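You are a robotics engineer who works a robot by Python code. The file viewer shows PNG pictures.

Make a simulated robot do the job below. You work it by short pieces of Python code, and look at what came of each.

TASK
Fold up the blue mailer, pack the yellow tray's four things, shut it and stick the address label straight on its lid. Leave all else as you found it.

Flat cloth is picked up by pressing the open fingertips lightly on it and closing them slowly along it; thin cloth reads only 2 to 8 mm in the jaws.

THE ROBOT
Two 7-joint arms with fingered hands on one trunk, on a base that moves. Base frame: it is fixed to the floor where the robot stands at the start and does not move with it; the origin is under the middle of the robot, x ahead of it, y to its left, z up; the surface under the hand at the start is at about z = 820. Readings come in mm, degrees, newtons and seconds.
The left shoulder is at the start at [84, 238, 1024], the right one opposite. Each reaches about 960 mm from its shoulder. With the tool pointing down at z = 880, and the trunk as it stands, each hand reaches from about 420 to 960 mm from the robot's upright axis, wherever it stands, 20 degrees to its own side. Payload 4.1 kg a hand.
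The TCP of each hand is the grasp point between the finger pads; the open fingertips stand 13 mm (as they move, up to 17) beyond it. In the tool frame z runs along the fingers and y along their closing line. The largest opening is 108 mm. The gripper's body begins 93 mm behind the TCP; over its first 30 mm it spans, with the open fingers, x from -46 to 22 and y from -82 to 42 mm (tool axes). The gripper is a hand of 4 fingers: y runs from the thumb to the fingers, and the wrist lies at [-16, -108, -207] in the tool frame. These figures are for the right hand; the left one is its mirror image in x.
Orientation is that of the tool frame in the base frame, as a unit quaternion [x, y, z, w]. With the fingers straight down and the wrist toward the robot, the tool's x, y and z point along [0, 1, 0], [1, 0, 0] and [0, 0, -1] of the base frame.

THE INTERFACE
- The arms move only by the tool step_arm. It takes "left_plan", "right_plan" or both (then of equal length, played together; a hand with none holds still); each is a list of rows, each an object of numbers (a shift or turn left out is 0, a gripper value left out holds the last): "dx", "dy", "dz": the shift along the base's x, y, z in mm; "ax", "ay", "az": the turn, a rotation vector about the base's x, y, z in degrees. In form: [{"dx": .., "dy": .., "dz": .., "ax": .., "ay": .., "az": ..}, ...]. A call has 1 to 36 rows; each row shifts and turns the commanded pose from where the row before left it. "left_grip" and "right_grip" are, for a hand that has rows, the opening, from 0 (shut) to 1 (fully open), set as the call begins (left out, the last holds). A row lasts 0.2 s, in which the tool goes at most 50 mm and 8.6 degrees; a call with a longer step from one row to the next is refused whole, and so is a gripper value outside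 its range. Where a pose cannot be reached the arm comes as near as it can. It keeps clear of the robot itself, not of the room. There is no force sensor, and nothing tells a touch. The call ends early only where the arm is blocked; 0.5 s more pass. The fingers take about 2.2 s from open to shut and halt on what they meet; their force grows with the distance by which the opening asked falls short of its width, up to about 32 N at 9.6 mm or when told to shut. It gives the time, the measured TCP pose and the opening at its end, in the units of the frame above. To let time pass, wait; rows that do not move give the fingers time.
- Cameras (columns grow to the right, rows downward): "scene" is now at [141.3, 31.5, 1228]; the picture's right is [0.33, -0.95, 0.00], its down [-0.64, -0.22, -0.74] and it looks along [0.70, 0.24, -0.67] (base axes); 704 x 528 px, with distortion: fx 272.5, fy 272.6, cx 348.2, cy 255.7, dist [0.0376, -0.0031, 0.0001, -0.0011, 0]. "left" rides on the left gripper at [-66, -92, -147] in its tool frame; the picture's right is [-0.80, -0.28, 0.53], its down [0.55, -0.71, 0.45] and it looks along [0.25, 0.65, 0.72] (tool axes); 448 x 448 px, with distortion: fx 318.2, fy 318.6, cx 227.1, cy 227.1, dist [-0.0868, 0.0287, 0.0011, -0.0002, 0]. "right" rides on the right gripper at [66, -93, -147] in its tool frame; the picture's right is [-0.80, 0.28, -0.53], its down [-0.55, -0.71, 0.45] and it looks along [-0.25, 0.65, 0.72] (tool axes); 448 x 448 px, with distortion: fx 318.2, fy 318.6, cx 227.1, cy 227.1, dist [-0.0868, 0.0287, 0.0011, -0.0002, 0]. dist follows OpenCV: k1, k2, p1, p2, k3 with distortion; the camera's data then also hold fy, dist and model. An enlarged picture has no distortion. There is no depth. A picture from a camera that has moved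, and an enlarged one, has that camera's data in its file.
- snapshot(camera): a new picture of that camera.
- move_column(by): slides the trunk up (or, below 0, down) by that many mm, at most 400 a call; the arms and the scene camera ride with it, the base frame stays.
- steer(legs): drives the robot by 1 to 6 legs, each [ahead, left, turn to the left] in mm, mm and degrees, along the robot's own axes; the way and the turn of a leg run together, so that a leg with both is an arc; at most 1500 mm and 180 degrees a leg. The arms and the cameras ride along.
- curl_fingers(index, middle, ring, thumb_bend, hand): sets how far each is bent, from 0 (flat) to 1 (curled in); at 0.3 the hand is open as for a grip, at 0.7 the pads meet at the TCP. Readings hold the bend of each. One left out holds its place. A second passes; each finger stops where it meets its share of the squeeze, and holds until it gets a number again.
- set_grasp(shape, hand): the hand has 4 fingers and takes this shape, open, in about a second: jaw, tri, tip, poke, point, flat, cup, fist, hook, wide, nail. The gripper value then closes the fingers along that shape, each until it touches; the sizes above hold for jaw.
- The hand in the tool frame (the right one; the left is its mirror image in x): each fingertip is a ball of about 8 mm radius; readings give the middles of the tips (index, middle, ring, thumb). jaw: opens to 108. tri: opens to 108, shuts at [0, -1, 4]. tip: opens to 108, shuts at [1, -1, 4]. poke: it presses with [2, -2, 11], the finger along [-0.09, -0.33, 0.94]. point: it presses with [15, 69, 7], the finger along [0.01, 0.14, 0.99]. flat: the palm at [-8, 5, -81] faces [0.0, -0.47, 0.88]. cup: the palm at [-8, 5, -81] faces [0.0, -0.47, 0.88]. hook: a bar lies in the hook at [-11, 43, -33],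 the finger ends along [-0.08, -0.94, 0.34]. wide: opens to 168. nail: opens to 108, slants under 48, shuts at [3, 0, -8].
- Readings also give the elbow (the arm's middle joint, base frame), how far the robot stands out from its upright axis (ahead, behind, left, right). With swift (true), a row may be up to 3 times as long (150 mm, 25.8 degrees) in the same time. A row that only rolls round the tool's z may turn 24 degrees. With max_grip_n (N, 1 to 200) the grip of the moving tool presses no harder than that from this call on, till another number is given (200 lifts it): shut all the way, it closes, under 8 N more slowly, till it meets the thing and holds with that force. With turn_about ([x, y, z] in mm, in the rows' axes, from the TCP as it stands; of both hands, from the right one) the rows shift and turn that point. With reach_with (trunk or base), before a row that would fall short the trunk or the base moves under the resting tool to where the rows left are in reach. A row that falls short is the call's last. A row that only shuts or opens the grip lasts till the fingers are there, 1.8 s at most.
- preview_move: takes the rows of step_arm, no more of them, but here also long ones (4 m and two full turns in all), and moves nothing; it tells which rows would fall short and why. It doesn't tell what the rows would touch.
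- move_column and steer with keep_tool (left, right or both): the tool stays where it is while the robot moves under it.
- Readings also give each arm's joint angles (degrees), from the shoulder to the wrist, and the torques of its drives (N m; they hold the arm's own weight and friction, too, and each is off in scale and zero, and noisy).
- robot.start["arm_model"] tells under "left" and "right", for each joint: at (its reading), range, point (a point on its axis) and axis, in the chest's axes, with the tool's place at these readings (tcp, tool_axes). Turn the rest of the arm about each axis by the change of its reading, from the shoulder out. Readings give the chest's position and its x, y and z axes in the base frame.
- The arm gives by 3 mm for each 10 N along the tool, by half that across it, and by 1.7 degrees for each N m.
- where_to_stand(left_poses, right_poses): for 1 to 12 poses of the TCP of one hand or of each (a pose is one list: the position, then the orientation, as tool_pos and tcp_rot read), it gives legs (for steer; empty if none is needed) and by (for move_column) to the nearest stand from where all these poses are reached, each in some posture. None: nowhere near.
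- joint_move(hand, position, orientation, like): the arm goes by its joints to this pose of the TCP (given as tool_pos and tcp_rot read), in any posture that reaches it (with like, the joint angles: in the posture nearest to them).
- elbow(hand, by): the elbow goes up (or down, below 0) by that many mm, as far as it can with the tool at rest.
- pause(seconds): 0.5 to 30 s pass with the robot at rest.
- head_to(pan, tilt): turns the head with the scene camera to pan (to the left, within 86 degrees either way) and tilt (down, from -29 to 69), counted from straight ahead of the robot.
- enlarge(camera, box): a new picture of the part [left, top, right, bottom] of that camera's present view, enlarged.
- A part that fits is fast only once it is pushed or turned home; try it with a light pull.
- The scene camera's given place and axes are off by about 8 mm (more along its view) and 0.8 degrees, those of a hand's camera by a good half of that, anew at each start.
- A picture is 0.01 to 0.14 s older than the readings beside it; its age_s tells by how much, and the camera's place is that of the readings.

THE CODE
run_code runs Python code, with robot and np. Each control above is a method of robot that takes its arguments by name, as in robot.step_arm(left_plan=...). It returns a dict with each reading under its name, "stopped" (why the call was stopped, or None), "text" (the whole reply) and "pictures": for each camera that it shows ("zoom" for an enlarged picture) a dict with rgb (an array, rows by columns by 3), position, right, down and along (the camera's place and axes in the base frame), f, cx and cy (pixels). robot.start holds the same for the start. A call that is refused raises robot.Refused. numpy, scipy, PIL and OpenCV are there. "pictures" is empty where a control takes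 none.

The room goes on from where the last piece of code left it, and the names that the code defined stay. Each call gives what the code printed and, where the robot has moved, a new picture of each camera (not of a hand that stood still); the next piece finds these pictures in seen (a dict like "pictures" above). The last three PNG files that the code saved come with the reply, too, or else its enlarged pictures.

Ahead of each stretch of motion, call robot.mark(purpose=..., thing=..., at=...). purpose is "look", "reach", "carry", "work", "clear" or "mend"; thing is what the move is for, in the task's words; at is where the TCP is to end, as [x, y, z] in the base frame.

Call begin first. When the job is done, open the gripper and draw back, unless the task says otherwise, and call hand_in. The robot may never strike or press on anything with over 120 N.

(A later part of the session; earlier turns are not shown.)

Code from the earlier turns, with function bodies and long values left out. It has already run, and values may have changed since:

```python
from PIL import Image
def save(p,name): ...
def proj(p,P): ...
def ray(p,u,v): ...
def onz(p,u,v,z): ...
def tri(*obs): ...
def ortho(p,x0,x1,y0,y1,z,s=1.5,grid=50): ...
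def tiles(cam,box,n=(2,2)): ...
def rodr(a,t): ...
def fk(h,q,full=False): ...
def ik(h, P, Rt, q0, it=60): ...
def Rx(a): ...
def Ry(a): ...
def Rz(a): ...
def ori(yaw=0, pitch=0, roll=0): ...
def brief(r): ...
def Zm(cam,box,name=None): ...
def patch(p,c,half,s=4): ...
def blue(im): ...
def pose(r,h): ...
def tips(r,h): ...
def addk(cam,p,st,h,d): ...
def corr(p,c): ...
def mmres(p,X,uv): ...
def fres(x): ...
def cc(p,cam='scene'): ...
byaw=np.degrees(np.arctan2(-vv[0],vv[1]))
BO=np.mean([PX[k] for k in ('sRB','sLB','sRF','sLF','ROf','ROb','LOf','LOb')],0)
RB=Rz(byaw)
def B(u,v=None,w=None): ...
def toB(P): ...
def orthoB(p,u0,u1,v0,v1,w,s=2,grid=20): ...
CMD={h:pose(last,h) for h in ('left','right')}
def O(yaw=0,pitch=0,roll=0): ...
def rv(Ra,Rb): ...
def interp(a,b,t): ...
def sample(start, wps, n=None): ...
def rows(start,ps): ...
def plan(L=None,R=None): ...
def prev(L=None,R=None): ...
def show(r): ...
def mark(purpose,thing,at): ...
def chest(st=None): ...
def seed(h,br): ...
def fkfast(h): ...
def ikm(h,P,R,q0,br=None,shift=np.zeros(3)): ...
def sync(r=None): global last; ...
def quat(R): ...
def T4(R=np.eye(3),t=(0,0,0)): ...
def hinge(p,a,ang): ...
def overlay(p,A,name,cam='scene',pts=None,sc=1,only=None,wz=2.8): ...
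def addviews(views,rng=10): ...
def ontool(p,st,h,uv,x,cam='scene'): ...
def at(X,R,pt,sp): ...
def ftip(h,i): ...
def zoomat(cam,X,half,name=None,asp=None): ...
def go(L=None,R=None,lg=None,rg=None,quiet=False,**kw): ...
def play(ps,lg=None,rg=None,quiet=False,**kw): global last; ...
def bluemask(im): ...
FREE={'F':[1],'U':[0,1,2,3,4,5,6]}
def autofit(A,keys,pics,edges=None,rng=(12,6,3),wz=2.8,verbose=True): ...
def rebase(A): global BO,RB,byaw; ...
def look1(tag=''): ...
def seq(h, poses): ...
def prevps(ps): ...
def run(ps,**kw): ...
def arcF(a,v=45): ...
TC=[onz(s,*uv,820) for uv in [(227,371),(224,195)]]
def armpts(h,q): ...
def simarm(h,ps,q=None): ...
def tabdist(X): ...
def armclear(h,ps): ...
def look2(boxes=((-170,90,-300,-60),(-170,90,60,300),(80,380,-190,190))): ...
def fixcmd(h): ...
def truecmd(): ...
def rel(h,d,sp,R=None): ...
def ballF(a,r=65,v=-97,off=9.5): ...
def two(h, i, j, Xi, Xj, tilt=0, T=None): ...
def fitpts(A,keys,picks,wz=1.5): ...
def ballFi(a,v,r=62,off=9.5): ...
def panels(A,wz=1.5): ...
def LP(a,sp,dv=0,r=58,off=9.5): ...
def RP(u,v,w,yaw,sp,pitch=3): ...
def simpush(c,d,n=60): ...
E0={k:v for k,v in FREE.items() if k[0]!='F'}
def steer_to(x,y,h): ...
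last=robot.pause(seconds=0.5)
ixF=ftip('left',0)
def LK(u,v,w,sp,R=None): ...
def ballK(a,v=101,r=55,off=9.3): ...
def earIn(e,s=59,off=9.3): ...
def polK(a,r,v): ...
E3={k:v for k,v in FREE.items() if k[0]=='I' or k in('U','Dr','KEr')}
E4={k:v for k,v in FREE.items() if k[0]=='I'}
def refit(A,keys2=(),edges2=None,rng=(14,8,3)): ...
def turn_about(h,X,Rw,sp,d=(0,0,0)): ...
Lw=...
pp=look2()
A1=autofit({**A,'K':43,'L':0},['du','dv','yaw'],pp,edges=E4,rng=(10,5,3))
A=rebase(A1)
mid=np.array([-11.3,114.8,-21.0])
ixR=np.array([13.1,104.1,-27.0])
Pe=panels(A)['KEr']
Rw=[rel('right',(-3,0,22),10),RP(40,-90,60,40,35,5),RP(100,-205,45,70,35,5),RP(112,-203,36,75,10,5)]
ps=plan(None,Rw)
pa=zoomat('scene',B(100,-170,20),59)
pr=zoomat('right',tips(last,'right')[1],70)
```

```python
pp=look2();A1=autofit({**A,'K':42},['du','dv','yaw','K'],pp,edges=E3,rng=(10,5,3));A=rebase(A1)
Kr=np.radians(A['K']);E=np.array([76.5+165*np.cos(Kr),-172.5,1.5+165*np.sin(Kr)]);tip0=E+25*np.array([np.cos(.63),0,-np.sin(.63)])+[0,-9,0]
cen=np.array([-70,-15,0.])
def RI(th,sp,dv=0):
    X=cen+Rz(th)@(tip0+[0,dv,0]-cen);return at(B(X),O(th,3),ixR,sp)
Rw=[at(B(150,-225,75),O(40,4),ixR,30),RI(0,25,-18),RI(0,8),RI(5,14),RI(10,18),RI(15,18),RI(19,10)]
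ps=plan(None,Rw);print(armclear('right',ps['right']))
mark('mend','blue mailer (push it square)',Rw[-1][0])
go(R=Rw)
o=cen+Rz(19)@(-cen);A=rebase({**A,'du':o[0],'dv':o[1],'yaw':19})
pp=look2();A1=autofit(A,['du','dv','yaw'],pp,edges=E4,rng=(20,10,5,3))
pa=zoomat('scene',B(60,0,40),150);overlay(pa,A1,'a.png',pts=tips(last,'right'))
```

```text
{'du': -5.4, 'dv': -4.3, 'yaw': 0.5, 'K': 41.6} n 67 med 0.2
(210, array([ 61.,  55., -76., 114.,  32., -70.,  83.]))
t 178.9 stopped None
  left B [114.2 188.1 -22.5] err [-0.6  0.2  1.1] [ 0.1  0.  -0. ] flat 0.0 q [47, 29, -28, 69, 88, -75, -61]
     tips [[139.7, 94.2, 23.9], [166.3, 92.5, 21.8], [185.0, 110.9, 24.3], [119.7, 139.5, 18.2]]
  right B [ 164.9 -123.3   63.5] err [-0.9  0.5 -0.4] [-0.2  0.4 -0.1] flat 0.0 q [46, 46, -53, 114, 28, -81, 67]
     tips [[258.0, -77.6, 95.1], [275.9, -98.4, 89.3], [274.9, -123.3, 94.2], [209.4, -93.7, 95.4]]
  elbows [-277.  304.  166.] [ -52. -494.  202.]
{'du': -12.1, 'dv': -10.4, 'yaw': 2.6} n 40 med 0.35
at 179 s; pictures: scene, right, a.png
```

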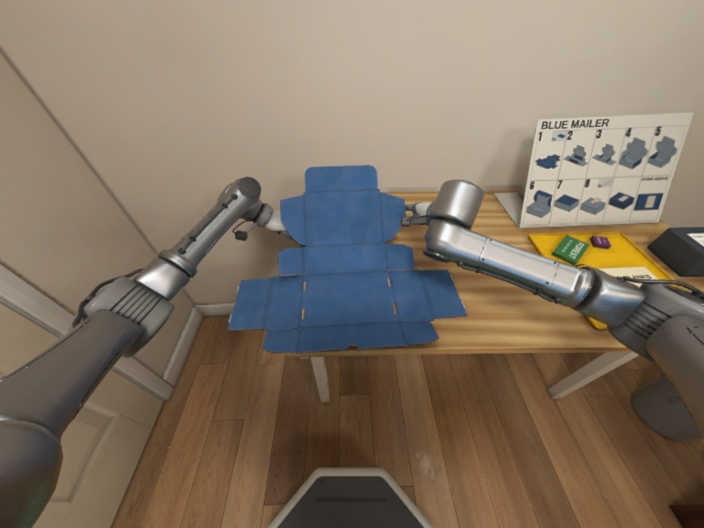

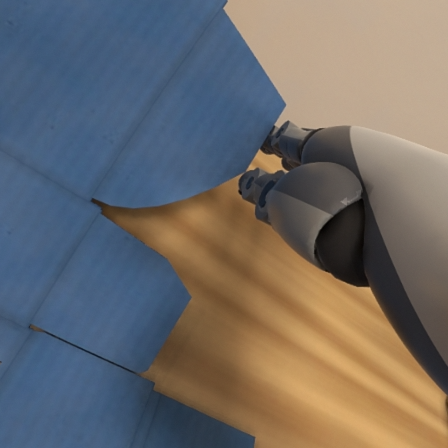

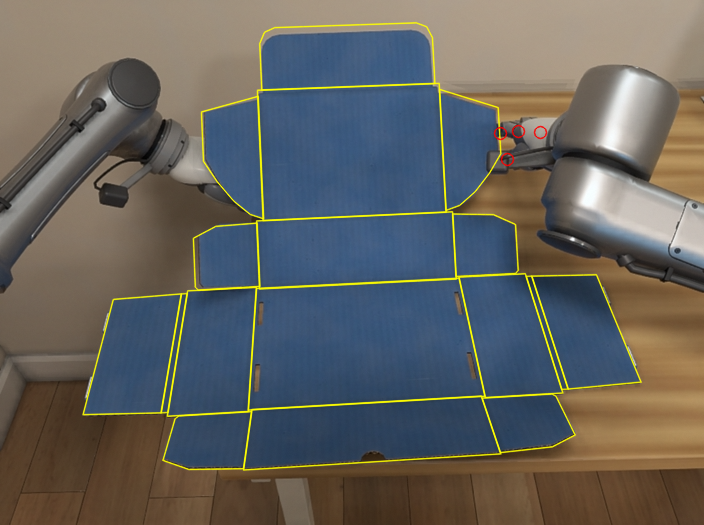

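```python
A=rebase(A1);A1=autofit(A,['du','dv','yaw','K','L'],pp,edges=E3,rng=(6,3));A=rebase(A1);print([toB(t).round() for t in TC],byaw,toB(chest()[0]));show(last)
pz=zoomat('scene',B(-170,110,0),59,'a.png')
print(toB(onz(cc(pz),352,400,820)))
Image.fromarray(orthoB(cc(pz),-230,-120,60,180,0,s=6,grid=10)).save('b.png')
```

```text
{'du': 0.0, 'dv': -0.5, 'yaw': -0.0, 'K': 35.2, 'L': 4.4} n 68 med 0.36
[array([-132.,  141.,    0.]), array([467., 116.,   0.]), array([-174., -975.,    0.])] 13.870201927508102 [-531.99   27.04  365.1 ]
t 178.9 stopped None
  left B [188.  119.5 -22.5] err [-0.5  0.4  1.1] [ 0.1 -0.  -0. ] flat 0.0 q [47, 29, -28, 69, 88, -75, -61]
     tips [[177.1, 22.8, 23.9], [201.1, 11.5, 21.8], [225.3, 21.7, 24.3], [175.2, 72.3, 18.2]]
  right B [ 120.4 -188.6   63.5] err [-0.7  0.8 -0.4] [ 0.   0.5 -0.1] flat 0.0 q [46, 46, -53, 114, 28, -81, 67]
     tips [[223.7, -180.5, 95.1], [232.8, -206.5, 89.3], [222.6, -229.2, 94.2], [172.7, -177.5, 95.4]]
[-212.44  107.78    0.  ]
at 179 s; pictures: a.png, b.png
```

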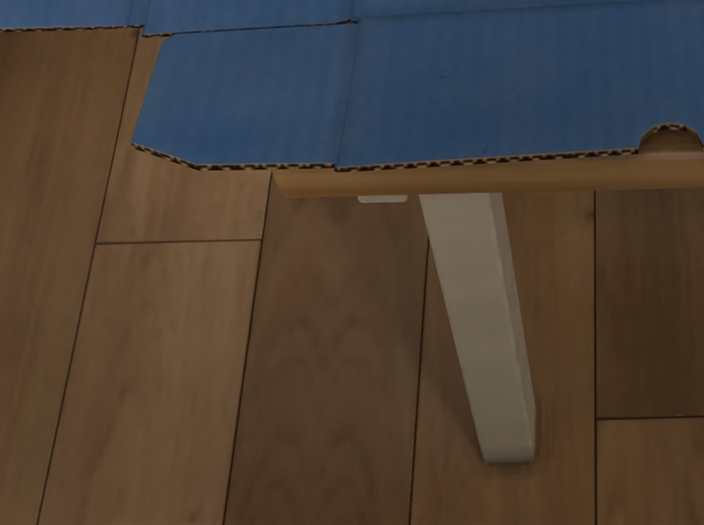

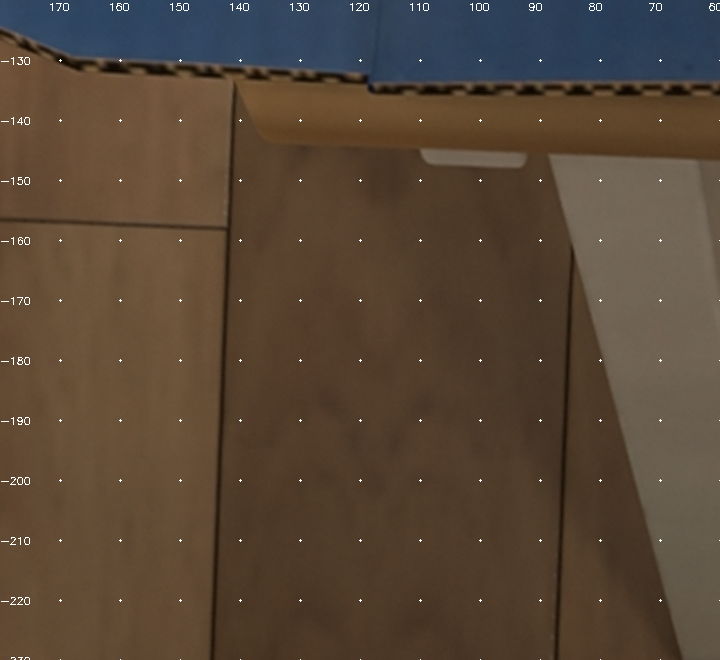

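```python
Rn=O(20,0,-20)
print([(Rn@t)[2] for t in np.array([ixR,mid,[-35.6,105.3,-26.1],[13.8,53.2,-29.8]])])
Rw=[rel('right',(-10,-22,5),15),at(B(40,-292,50),Rn,ixR,40),at(B(8,-294,16),Rn,ixR,16),at(B(5,-293,3),Rn,ixR,5),at(B(5,-280,3),Rn,ixR,7),at(B(5,-257,3),Rn,ixR,8)]
ps=plan(None,Rw);print(armclear('right',ps['right']))
mark('mend','blue mailer (nudge it left)',Rw[-1][0])
go(R=Rw)
pp=look2();A1=autofit({**A,'dv':22,'yaw':-4,'K':40,'L':0},['du','dv','yaw'],pp,edges=E4,rng=(20,10,5,3));A1=autofit(A1,['du','dv','yaw','K','L'],pp,edges=E3,rng=(8,4,3))
pa=zoomat('scene',B(60,0,40),150);overlay(pa,A1,'a.png',pts=tips(last,'right'))
```

```text
[np.float64(20.891236883653264), np.float64(23.598372656084127), np.float64(36.70189450490601), np.float64(23.282962121525838)]
(190, array([ 29.,  75., -74., 137.,   2., -66.,  62.]))
t 183.1 stopped None
  left B [187.8 118.7 -23.6] err [-0.7 -0.3 -0. ] [ 0.1 -0.  -0. ] flat 0.0 q [47, 29, -28, 68, 88, -75, -62]
     tips [[176.9, 22.0, 22.8], [201.0, 10.7, 20.7], [225.1, 20.9, 23.2], [175.0, 71.6, 17.1]]
  right B [ -83.3 -313.   -14.2] err [ 2.1 -0.2  3.7] [ 0.6 -0.7 -0.2] flat 0.0 q [17, 70, -58, 138, 5, -68, 52]
     tips [[7.0, -257.7, 8.4], [25.2, -278.9, 11.3], [23.6, -300.8, 23.9], [-40.9, -272.7, 11.5]]
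  elbows [-130.  372.  165.] [-408. -570.  226.]
{'du': -4.6, 'dv': 20.4, 'yaw': 0.9} n 37 med 0.29
{'du': -4.7, 'dv': 21.1, 'yaw': 0.9, 'K': 37.5, 'L': 3.0} n 72 med 0.18
at 183 s; pictures: scene, right, a.png
```

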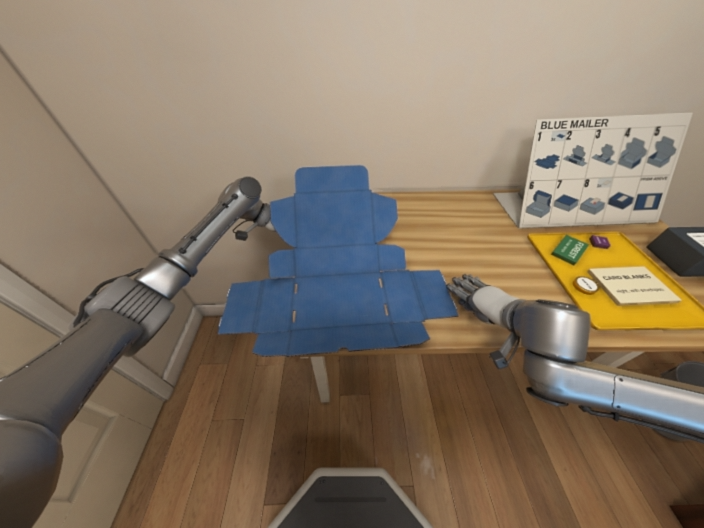

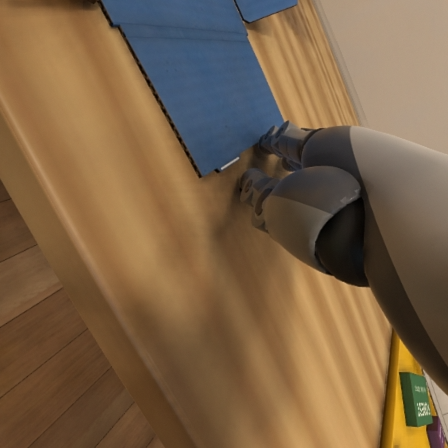

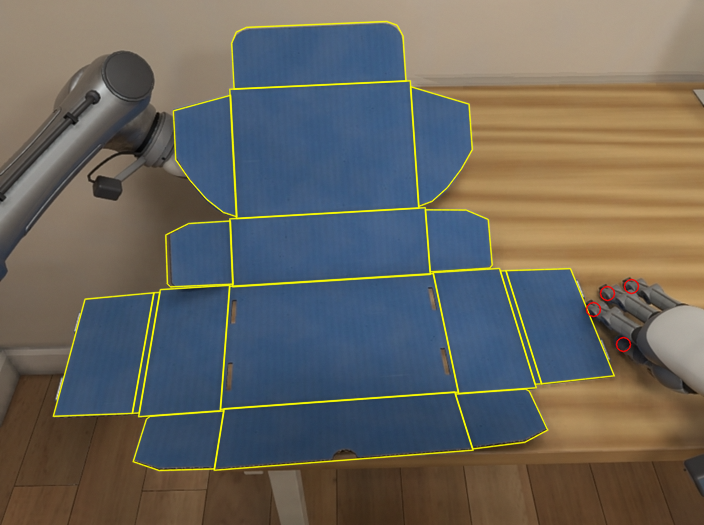

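```python
A=rebase(A1);print([toB(t).round() for t in TC])
Rw=[rel('right',(-3,-8,30),14),RP(40,-120,65,16,35,4),RP(35,12,30,10,30,4),RP(35,15,9,10,8,4),RP(35,15,1,10,3.5,4)]
Lw=[LK(150,70,23,12,O(-88,12)),LK(*ballK(30,95,56),10,O(-90,12))]
ps=plan(Lw,Rw);print(armclear('right',ps['right']))
mark('reach','blue mailer back wall',Lw[-1][0])
go(L=Lw,R=Rw)
mark('work','blue mailer back wall',LK(*ballK(145),1)[0])
go(L=[LK(*ballK(a,95,56),14,O(y,p)) for a,y,p in [(45,-91,14),(65,-93,15),(85,-95,15),(103,-97,15),(122,-98,14)]])
pa=zoomat('scene',B(0,20,130),160);overlay(pa,{**A,'K':112,'L':0,'KEl':22},'a.png',pts=tips(last,'left'));save(pa,'b.png')
```

```text
[array([-126.,  122.,    0.]), array([473.,  88.,   0.]), array([-184., -994.,    0.])]
(122, array([ 37.,  24., -78., 125.,   0., -95.,  78.]))
t 187.2 stopped None
  left B [142.2 190.8 -26.2] err [-1.   1.1  0.5] [-0.1  0.1  0.2] flat 0.0 q [37, 39, -23, 81, 92, -78, -62]
     tips [[129.4, 94.6, 20.6], [153.2, 82.8, 18.5], [177.6, 92.5, 20.9], [128.5, 144.2, 14.7]]
  right B [-76.9   8.6 -24.9] err [1.4 2.1 3.1] [ 0.2 -0.8 -0. ] flat 103.7 q [33, 22, -75, 126, -3, -96, 73]
     tips [[20.8, 39.0, 10.8], [37.7, 16.3, 7.8], [30.4, -8.8, 9.9], [-28.0, 32.0, 11.7]]
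  elbows [-181.  432.  150.] [-261. -344.   64.]
t 188.9 stopped None
  left B [ 82.4 187.7   3.8] err [1.2 2.4 1.3] [-0.1  0.3  1. ] flat 0.0 q [32, 43, -21, 94, 97, -82, -60]
     tips [[62.6, 94.0, 55.5], [80.1, 80.7, 52.2], [105.5, 87.3, 54.2], [63.2, 144.5, 46.4]]
  right B [-75.4   8.9 -21.8] err [2.9 2.4 6.2] [ 0.3 -1.2  0.1] flat 103.7 q [33, 22, -75, 126, -4, -96, 73]
     tips [[22.0, 39.4, 14.6], [36.9, 17.3, 10.7], [31.8, -8.3, 13.8], [-27.4, 32.5, 13.3]]
  elbows [-205.  462.  146.] [-263. -347.   66.]
at 189 s; pictures: scene, right, left, a.png, b.png
```

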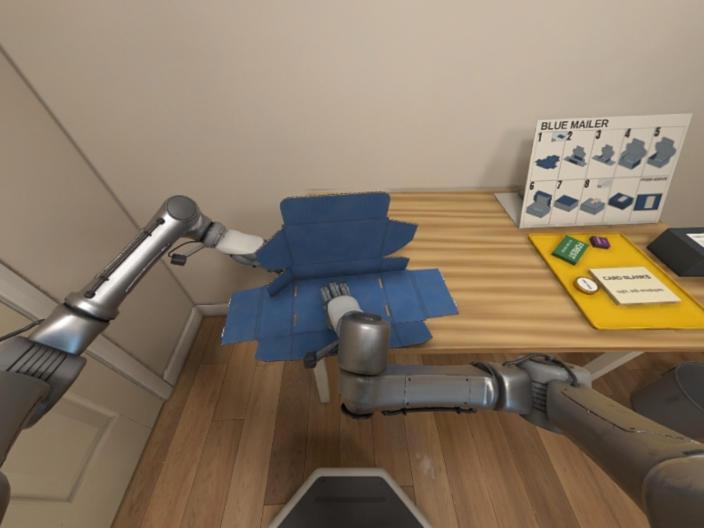

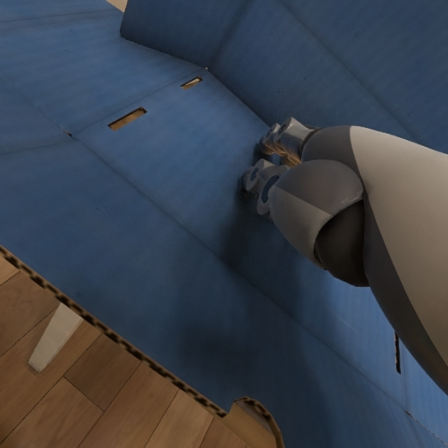

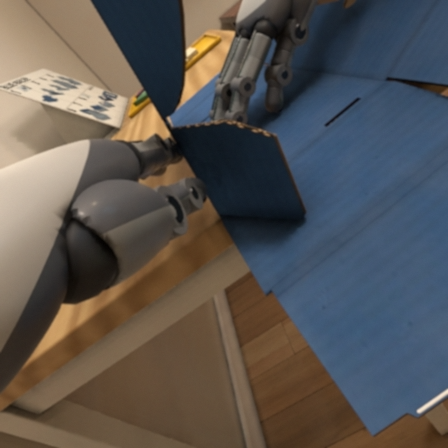

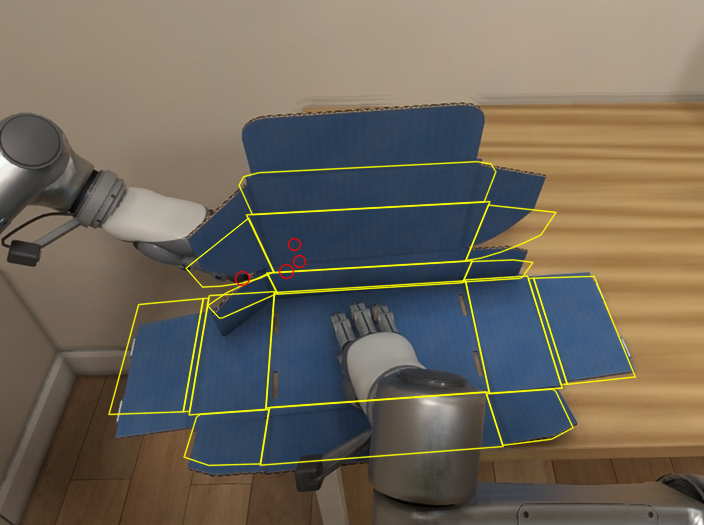

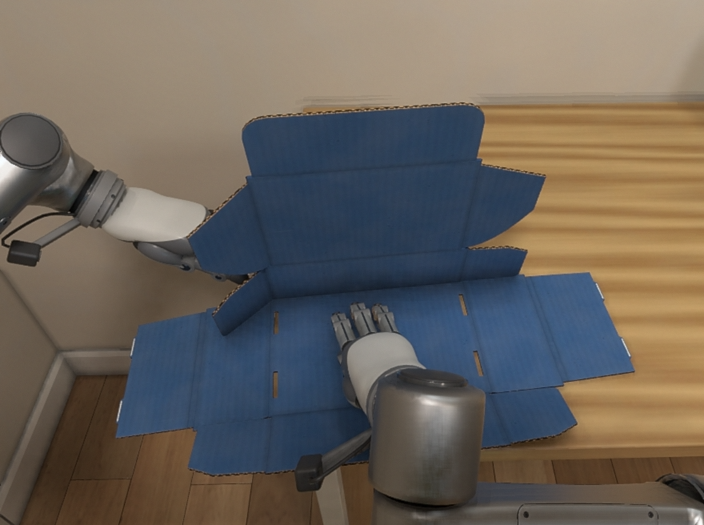

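```python
pk=[(pa,'scene','Il',1,(117,437)),(pa,'scene','Il',2,(139,325)),(pa,'scene','Ir',1,(634,372)),(pa,'scene','Ir',2,(590,273)),(pa,'scene','L',1,(482,159)),(pa,'scene','L',2,(246,175)),(pa,'scene','KEl',2,(224,333)),(pa,'scene','KEl',3,(212,316)),(pa,'scene','KEr',3,(527,249)),(pa,'scene','floor',3,(268,415)),(pa,'scene','floor',0,(485,394)),(pa,'scene','floor',2,(274,298)),(pa,'scene','Dr',5,(545,175))]
A1=fitpts({**A,'K':100,'KEl':35,'roll':0.3},['du','dv','yaw','K','L','KEl','Sl','roll'],pk,2.0)
overlay(pa,A1,'a.png');print(last['left_fingertips'],last['left_joint torques'])
pl=Zm('left',[120,60,340,280]);overlay(pl,A1,'b.png','left',sc=1.6)
```

```text
{'du': -4.0, 'dv': 0.7, 'yaw': 2.0, 'K': 100.6, 'L': 0.2, 'KEl': 38.8, 'Sl': -8.2, 'roll': 0.1} [-0.8 -0.7  1.8 -0.1  0.3  0.4 -0.6  0.3 -1.5 -0.3 -0.7  0.5 -0.8  2.3  0.8 -2.3  0.6  2.1 -1.1 -0.3  5.9 -2.4 -3.8 -0.3 -0.1  0.2]
[[-8.4, 105.1, -26.8], [10.6, 115.1, -21.0], [35.0, 106.2, -25.4], [-13.9, 54.2, -30.2]] [18.09, 8.41, 6.16, 6.13, 1.06, -0.48, -0.21]
at 189 s; pictures: a.png, b.png
```

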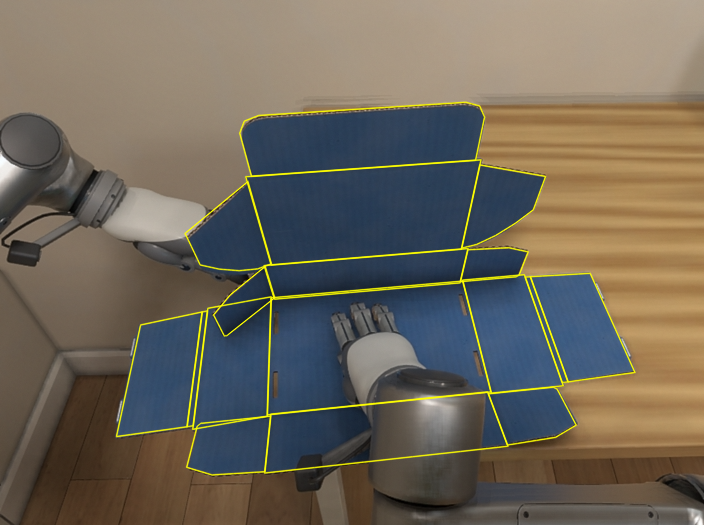

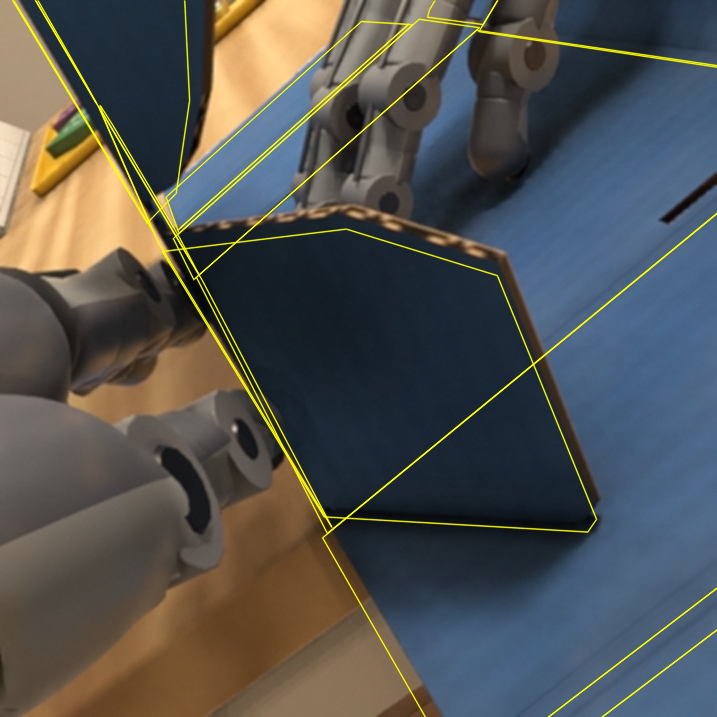

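```python
A=rebase({**A1,'roll':0})
go(L=[LK(*ballK(122,86,58),10,O(-98,14)),LK(*ballK(132,78,59),10,O(-98,13)),LK(*ballK(143,74,60),10,O(-98,12))],R=[rel('right',(0,0,-1),1)])
print(last['left_fingertips'])
pa=zoomat('scene',B(0,20,100),160);overlay(pa,{**A,'K':125,'L':0,'KEl':22},'a.png',pts=tips(last,'left'));save(pa,'b.png')
```

```text
t 190.2 stopped None
  left B [ 62.2 169.3   0.2] err [1.4 3.3 3.3] [-1.3  0.7  1.5] flat 103.7 q [28, 44, -22, 103, 94, -77, -53]
     tips [[39.8, 75.5, 53.6], [61.1, 61.6, 47.1], [86.4, 68.4, 49.1], [43.6, 125.3, 42.2]]
  right B [-73.9  11.9 -21.9] err [0.1 3.5 7.1] [ 0.5 -1.3  0.1] flat 103.7 q [33, 22, -75, 126, -4, -96, 73]
     tips [[24.4, 39.0, 14.8], [39.0, 15.7, 9.2], [32.5, -9.1, 13.8], [-26.8, 32.5, 15.3]]
  elbows [-211.  481.  139.] [-269. -336.   66.]
[[-12.2, 105.4, -29.8], [10.6, 115.1, -21.0], [35.0, 106.2, -25.4], [-13.9, 54.2, -30.2]]
at 190 s; pictures: scene, left, a.png, b.png
```

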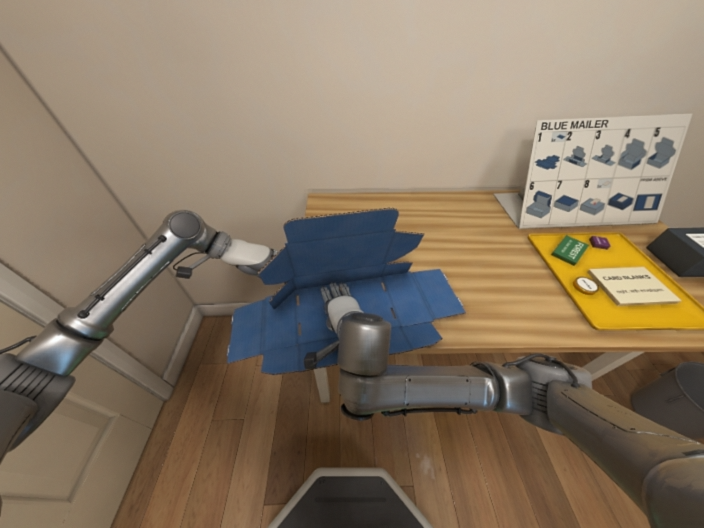

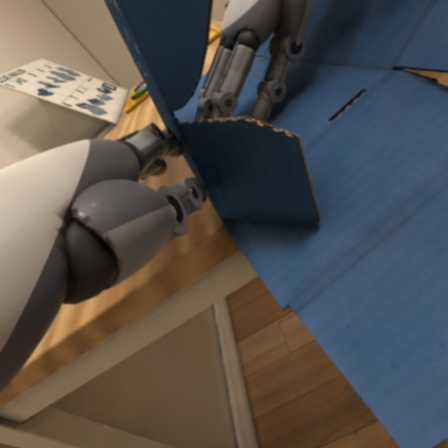

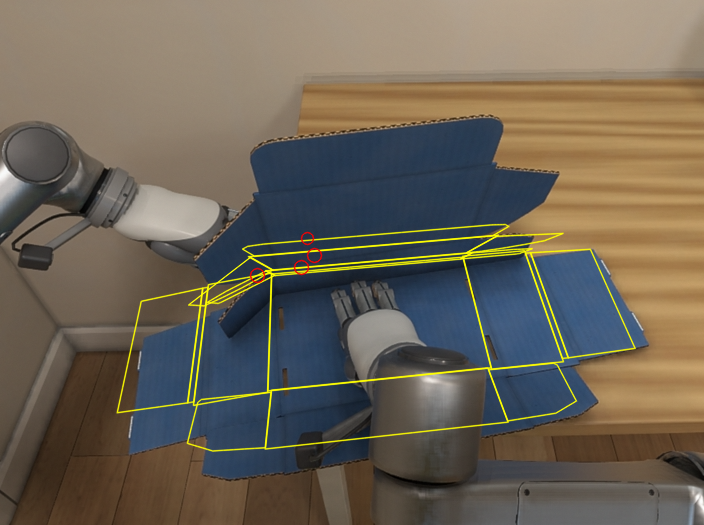

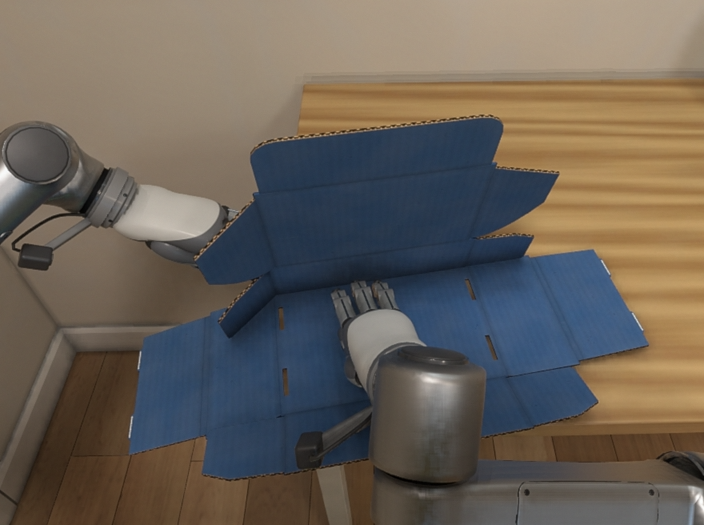

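```python
import inspect
p=robot.snapshot(camera='scene')['pictures']['scene']
save(p,'s.png') 
```

```text
at 190 s; pictures: s.png
```

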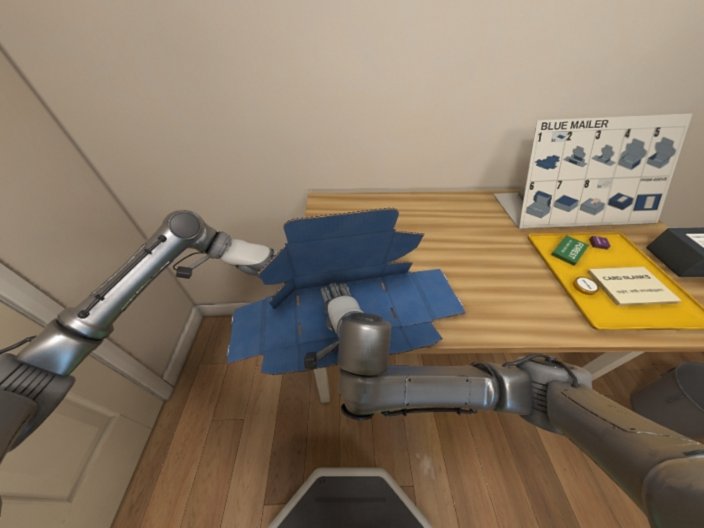

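```python
z1=Zm('scene',[215,195,475,390],'z1.png')
z2=Zm('scene',[220,240,360,345],'z2.png')
z3=Zm('scene',[350,240,490,345],'z3.png')
print(E4,E3,E0,FREE)
for n,P in panels(A).items(): print(n,P.round(0).tolist())
```

```text
{'Il': [0, 1, 2], 'Ir': [0, 1, 2]} {'U': [0, 1, 2, 3, 4, 5, 6], 'Il': [0, 1, 2], 'KEr': [2, 3, 4], 'Ir': [0, 1, 2], 'Dr': [1, 2, 3, 4, 5]} {'U': [0, 1, 2, 3, 4, 5, 6], 'KEl': [2, 3, 4], 'Il': [0, 1, 2], 'Dl': [1, 2, 3, 4, 5], 'KEr': [2, 3, 4], 'Ir': [0, 1, 2], 'Dr': [1, 2, 3, 4, 5]} {'F': [1], 'U': [0, 1, 2, 3, 4, 5, 6], 'FEl': [2, 3, 4], 'KEl': [2, 3, 4], 'Il': [0, 1, 2], 'Dl': [1, 2, 3, 4, 5], 'FEr': [2, 3, 4], 'KEr': [2, 3, 4], 'Ir': [0, 1, 2], 'Dr': [1, 2, 3, 4, 5]}
floor [[-76.0, -116.0, 2.0], [76.0, -116.0, 2.0], [76.0, 116.0, 2.0], [-76.0, 116.0, 2.0]]
F [[-76.0, -112.0, 2.0], [-149.0, -112.0, 27.0], [-149.0, 112.0, 27.0], [-76.0, 112.0, 2.0]]
K [[76.0, -112.0, 2.0], [62.0, -112.0, 78.0], [62.0, 112.0, 78.0], [76.0, 112.0, 2.0]]
L [[62.0, -105.0, 78.0], [34.0, -105.0, 225.0], [34.0, 105.0, 225.0], [62.0, 105.0, 78.0]]
U [[34.0, -100.0, 225.0], [24.0, -100.0, 278.0], [21.0, -94.0, 291.0], [20.0, -82.0, 296.0], [20.0, 82.0, 296.0], [21.0, 94.0, 291.0], [24.0, 100.0, 278.0], [34.0, 100.0, 225.0]]
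FEl [[-79.0, 112.0, 3.0], [-79.0, 182.0, 3.0], [-83.0, 185.0, 4.0], [-133.0, 185.0, 21.0], [-144.0, 160.0, 26.0], [-147.0, 112.0, 27.0]]
KEl [[76.0, 112.0, 4.0], [33.0, 167.0, -4.0], [31.0, 169.0, -1.0], [21.0, 169.0, 52.0], [34.0, 150.0, 67.0], [63.0, 112.0, 75.0]]
Sl [[-78.0, 116.0, 2.0], [-78.0, 193.0, -10.0], [78.0, 193.0, -10.0], [78.0, 116.0, 2.0]]
Tl [[-74.0, 193.0, -10.0], [-74.0, 199.0, -10.0], [74.0, 199.0, -10.0], [74.0, 193.0, -10.0]]
Il [[-74.0, 199.0, -10.0], [-71.0, 273.0, -21.0], [71.0, 273.0, -21.0], [74.0, 199.0, -10.0]]
Dl [[62.0, 105.0, 80.0], [53.0, 119.0, 83.0], [41.0, 135.0, 96.0], [28.0, 151.0, 115.0], [17.0, 163.0, 135.0], [7.0, 163.0, 188.0], [35.0, 105.0, 218.0]]
FEr [[-79.0, -112.0, 3.0], [-79.0, -182.0, 3.0], [-83.0, -185.0, 4.0], [-133.0, -185.0, 21.0], [-144.0, -160.0, 26.0], [-147.0, -112.0, 27.0]]
KEr [[76.0, -112.0, 4.0], [76.0, -182.0, 4.0], [75.0, -185.0, 8.0], [66.0, -185.0, 60.0], [63.0, -160.0, 72.0], [63.0, -112.0, 75.0]]
Sr [[-78.0, -116.0, 2.0], [-78.0, -194.0, 2.0], [78.0, -194.0, 2.0], [78.0, -116.0, 2.0]]
Tr [[-74.0, -194.0, 2.0], [-74.0, -200.0, 2.0], [74.0, -200.0, 2.0], [74.0, -194.0, 2.0]]
Ir [[-74.0, -200.0, 2.0], [-71.0, -275.0, 2.0], [71.0, -275.0, 2.0], [74.0, -200.0, 2.0]]
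Dr [[62.0, -105.0, 80.0], [61.0, -121.0, 85.0], [58.0, -140.0, 99.0], [54.0, -158.0, 120.0], [50.0, -172.0, 142.0], [40.0, -172.0, 195.0], [35.0, -105.0, 218.0]]
at 190 s; pictures: z1.png, z2.png, z3.png
```

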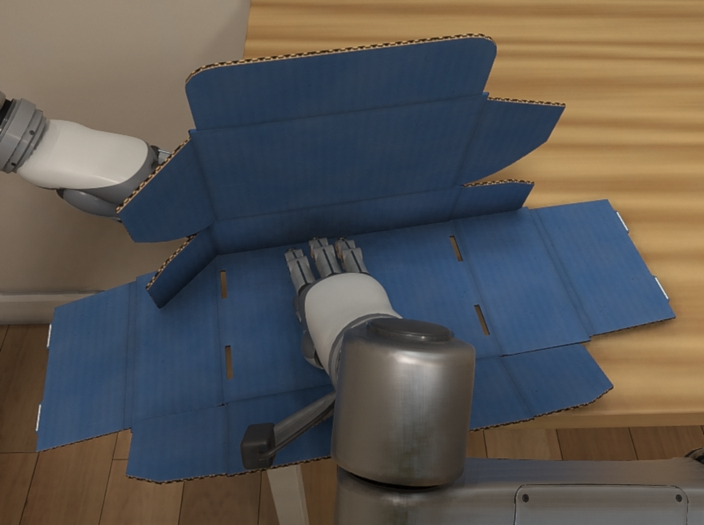

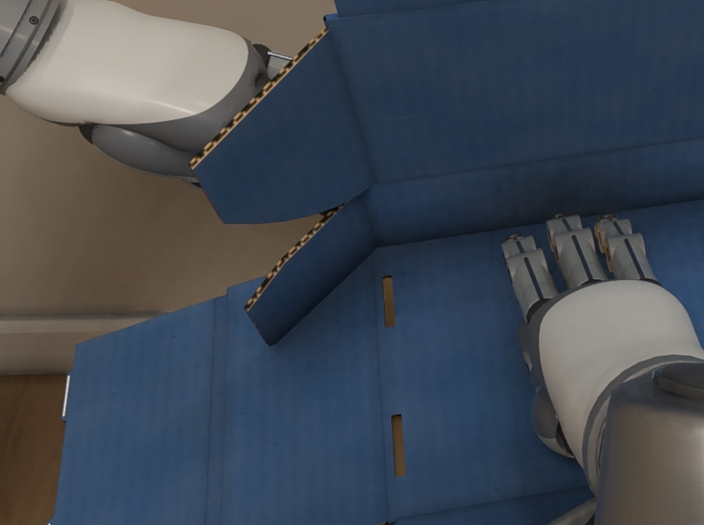

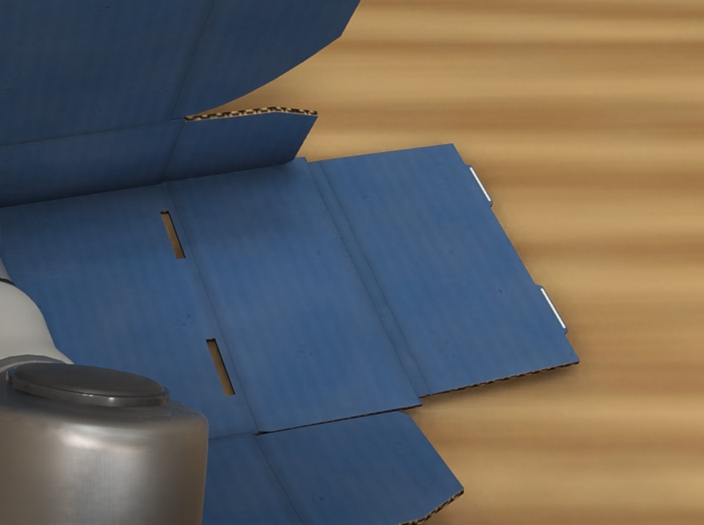

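```python
picks=[(z3,'scene','Ir',2,(453,144)),(z3,'scene','Ir',1,(579,363)),(z3,'scene','Sr',2,(303,158)),(z3,'scene','Sr',1,(421,405)),
(z2,'scene','Il',2,(76,344)),(z1,'scene','Il',1,(37,451)),(z2,'scene','KEl',3,(247,308)),(z2,'scene','KEl',1,(272,345)),(z2,'scene','K',2,(343,204)),(z3,'scene','K',1,(184,119)),(z3,'scene','KEr',3,(317,113)),
(z1,'scene','U',0,(484,95)),(z1,'scene','U',7,(196,130)),(z1,'scene','Dl',5,(117,210)),(z1,'scene','Dr',5,(565,105))]
A1=fitpts(A,['du','dv','yaw','K','KEl','KEr','Sl','L','Dl','Dr'],picks)
overlay(z1,A1,'o1.png')
print(np.round(toB(TC),0))
```

```text
{'du': -21.8, 'dv': -9.6, 'yaw': 4.6, 'K': 108.6, 'KEl': 36.3, 'KEr': -1.4, 'Sl': -11.7, 'L': -3.7, 'Dl': 31.7, 'Dr': 0.2} [-2.1 -0.1 -2.4  1.4 -0.2 -0.9 -1.1  1.5 -1.3 -1.1  0.6  2.3 -1.4  3.1 -0.  -1.7  8.  -5.2  0.9  1.7  0.4 -0.1 -1.4 -1.2  1.1  0.7 -1.2  1.   0.7
 -0.3]
[[-117.  125.    0.]
 [ 480.   71.    0.]
 [-214. -988.    0.]]
at 190 s; pictures: o1.png
```

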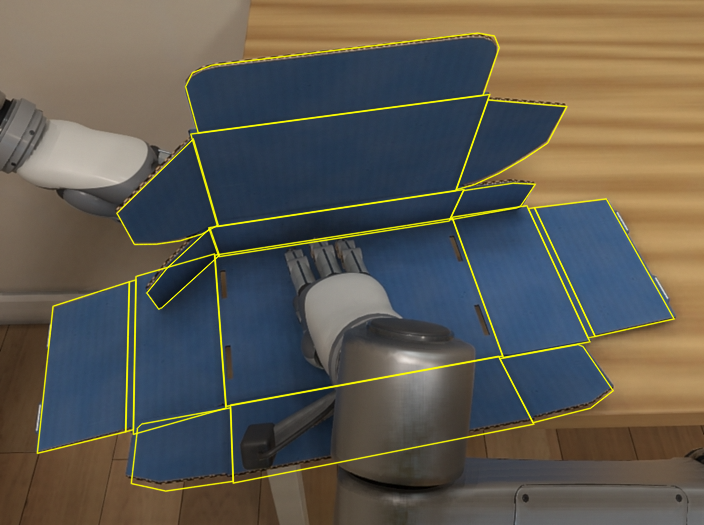

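```python
A=rebase(A1); print(byaw,BO)
print('TC',np.round(toB(TC),0))
for h in ('left','right'):
    print(h,np.round(toB(tips(last,h)),1))
    print(' cmd-meas',np.round((CMD[h][0]-pose(last,h)[0])@RB,1), np.round(RB.T@CMD[h][1],2).tolist())
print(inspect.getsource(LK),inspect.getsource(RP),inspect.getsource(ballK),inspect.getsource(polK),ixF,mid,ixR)
pr=robot.snapshot(camera='right')['pictures']['right'];pl=robot.snapshot(camera='left')['pictures']['left']
overlay(pr,A,'r.png','right',pts=tips(last,'right'),sc=1.5);overlay(pl,A,'l.png','left',pts=tips(last,'left'),sc=1.5)
```

```text
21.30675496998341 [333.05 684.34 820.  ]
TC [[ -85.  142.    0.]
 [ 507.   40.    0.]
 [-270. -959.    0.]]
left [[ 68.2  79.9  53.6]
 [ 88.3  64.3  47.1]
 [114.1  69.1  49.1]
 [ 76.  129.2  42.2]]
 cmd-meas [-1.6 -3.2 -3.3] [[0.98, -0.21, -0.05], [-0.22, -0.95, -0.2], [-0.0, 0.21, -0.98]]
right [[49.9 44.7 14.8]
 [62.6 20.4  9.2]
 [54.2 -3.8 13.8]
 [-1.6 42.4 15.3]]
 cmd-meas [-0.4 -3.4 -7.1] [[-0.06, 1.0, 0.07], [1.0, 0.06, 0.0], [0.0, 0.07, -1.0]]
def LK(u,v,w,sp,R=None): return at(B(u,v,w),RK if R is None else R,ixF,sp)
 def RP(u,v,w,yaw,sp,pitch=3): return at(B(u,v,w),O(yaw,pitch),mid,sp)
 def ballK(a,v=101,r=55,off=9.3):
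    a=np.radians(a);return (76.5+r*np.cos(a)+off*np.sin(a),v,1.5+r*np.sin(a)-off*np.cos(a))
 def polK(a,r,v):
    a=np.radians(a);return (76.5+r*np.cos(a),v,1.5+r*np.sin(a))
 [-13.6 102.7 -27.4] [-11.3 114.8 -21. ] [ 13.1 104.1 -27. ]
at 190 s; pictures: r.png, l.png
```

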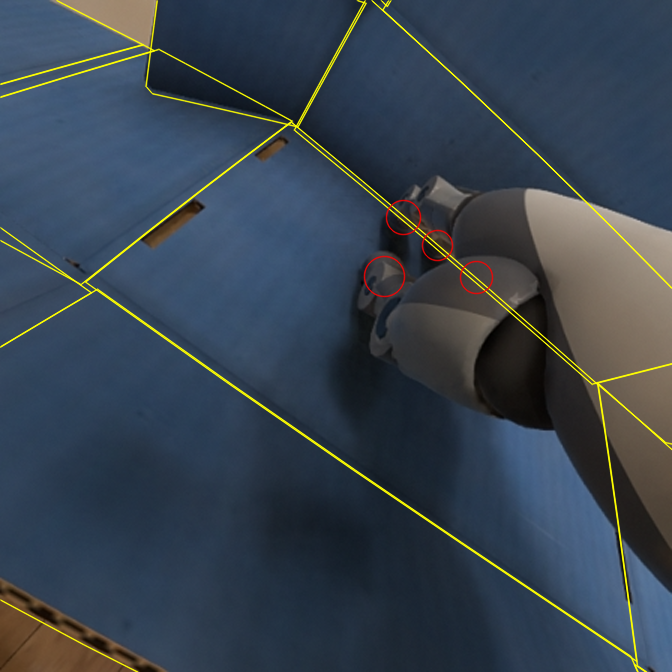

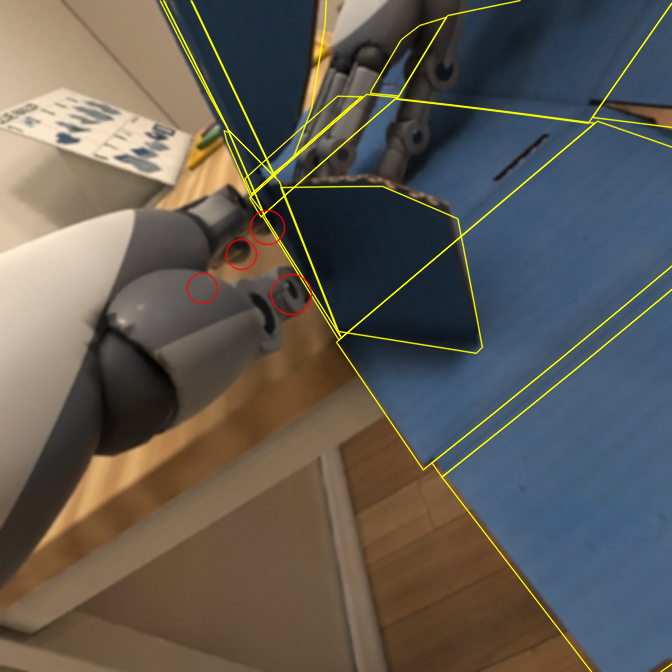

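```python
print(np.round(toB(CMD['right'][0]+CMD['right'][1]@mid),1),np.round(toB(CMD['left'][0]+CMD['left'][1]@ixF),1))
Lw=[LK(*ballK(114,62,56),12,O(-101,9)),LK(*ballK(118,42,59),10,O(-98,7)),LK(*ballK(125,30,61),8,O(-96,6)),LK(*ballK(131,26,62),7,O(-95,5)),LK(*ballK(136,24,62),7,O(-95,5))]
Rw=[RP(60,26,1.5,3,5,pitch=5),RP(52,32,1.5,1,5,pitch=6)]
print(prev(Lw,Rw)); ps=plan(Lw,Rw)
for h in ps: print(h,armclear(h,ps[h]))
```

```text
[62.9 17.6  0. ] [62.5 78.8 45. ]
(8, 'every row is in reach\nleft fingertips at the last pose, as now bent (base frame): [[362.0, 718.0, 875.0], [387.0, 716.0, 866.0], [407.0, 731.0, 871.0], [345.0, 768.0, 870.0]]\nright fingertips at the last pose, as now bent (base frame): [[351.0, 752.0, 827.0], [370.0, 732.0, 823.0], [370.0, 708.0, 827.0], [303.0, 733.0, 827.0]]')
left (249, array([ 35.,  52., -41., 116.,  84., -63., -30.]))
right (131, array([ 12.,   5., -60., 120., -21., -93.,  48.]))
at 190 s; pictures: scene
```

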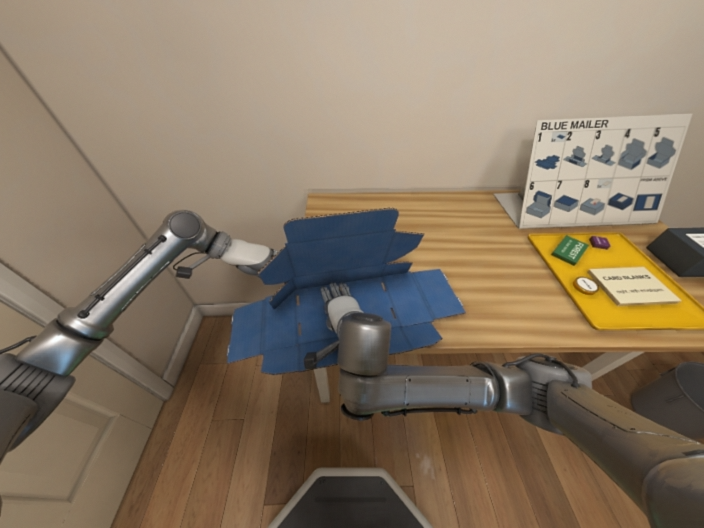

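```python
Rw=[RP(60,26,0.5,3,5,pitch=5),RP(52,32,0.5,1,5,pitch=6)]
mark('work','blue mailer back wall',Lw[-1][0])
r=go(Lw,Rw)
for h in ('left','right'):
    print(h,np.round(toB(tips(last,h)),1),np.round((CMD[h][0]-pose(last,h)[0])@RB,1))
z1=Zm('scene',[215,205,475,400],'z1.png')
```

```text
t 192.3 stopped None
  left B [ 60.9 123.9  18.8] err [0.3 1.5 3.8] [-0.6  0.3  1.1] flat 0.1 q [28, 43, -28, 117, 78, -75, -30]
     tips [[34.8, 22.9, 58.9], [64.0, 10.9, 51.0], [89.0, 18.5, 54.3], [43.7, 74.0, 54.2]]
  right B [-59.3  41.9 -27.9] err [0.9 0.5 4.5] [ 0.7 -0.7 -1. ] flat 103.7 q [31, 19, -77, 124, -9, -99, 76]
     tips [[40.9, 54.6, 11.3], [50.7, 30.8, 8.2], [42.2, 5.9, 9.9], [-7.6, 56.0, 12.5]]
  elbows [-146.  492.  131.] [-280. -281.   53.]
left [[34.8 22.9 58.9]
 [64.  10.9 51. ]
 [89.  18.5 54.3]
 [43.7 74.  54.2]] [-0.3 -1.5 -3.8]
right [[40.9 54.6 11.3]
 [50.7 30.8  8.2]
 [42.2  5.9  9.9]
 [-7.6 56.  12.5]] [-0.9 -0.5 -4.5]
at 192 s; pictures: scene, right, left, z1.png
```

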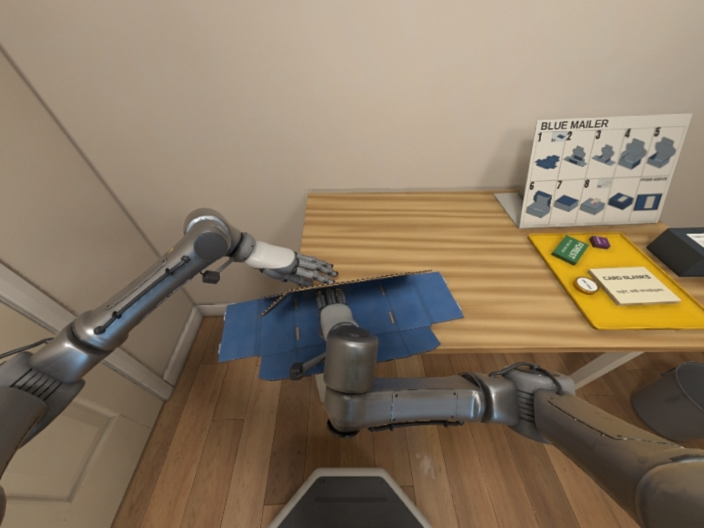

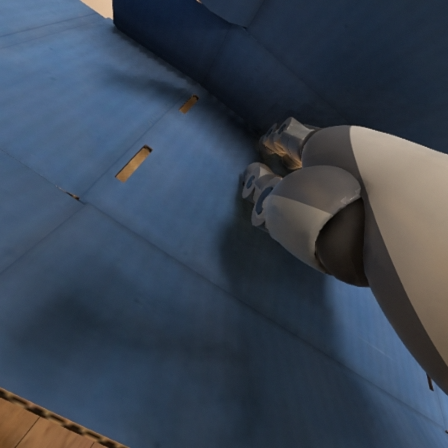

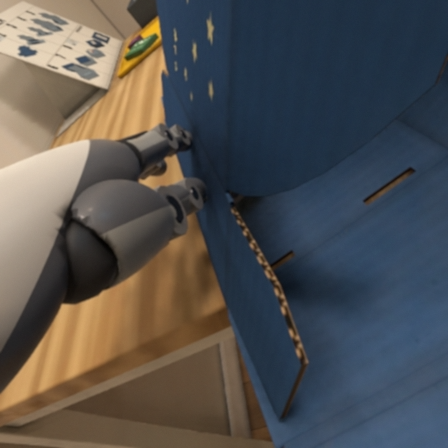

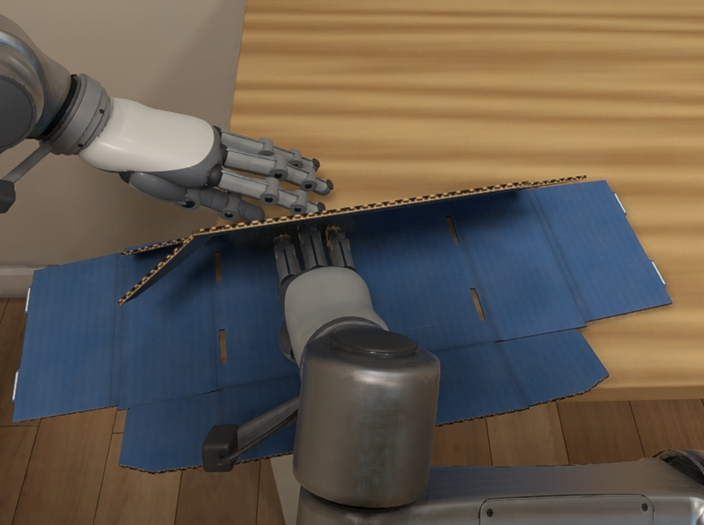

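```python
picks=[(z1,'scene','Ir',2,(607,181)),(z1,'scene','Ir',1,(671,303)),(z1,'scene','Il',2,(34,270)),(z1,'scene','Il',1,(13,420)),(z1,'scene','Sr',1,(585,327)),(z1,'scene','Sl',1,(118,407)),
(z1,'scene','Dl',5,(120,301)),(z1,'scene','Dr',5,(586,177)),(z1,'scene','FEr',3,(608,375)),(z1,'scene','FEl',3,(120,463))]
A1=fitpts({**A,'K':130,'KEl':12,'L':0},['du','dv','yaw','K','Sl','Dl','F'],picks)
overlay(z1,A1,'o1.png');overlay(seen['left'],A1,'l.png','left',pts=tips(last,'left'),sc=1.5)
```

```text
{'du': -6.4, 'dv': 5.7, 'yaw': -0.8, 'K': 126.9, 'Sl': -2.6, 'Dl': 33.9, 'F': 21.7} [-1.9 -0.3  0.6  0.8  1.  -1.2  0.2 -0.1  0.6 -0.7  0.3  1.  -0.4  0.4  0.3 -0.4  0.3  0.1 -1.1  0.2]
at 192 s; pictures: o1.png, l.png
```

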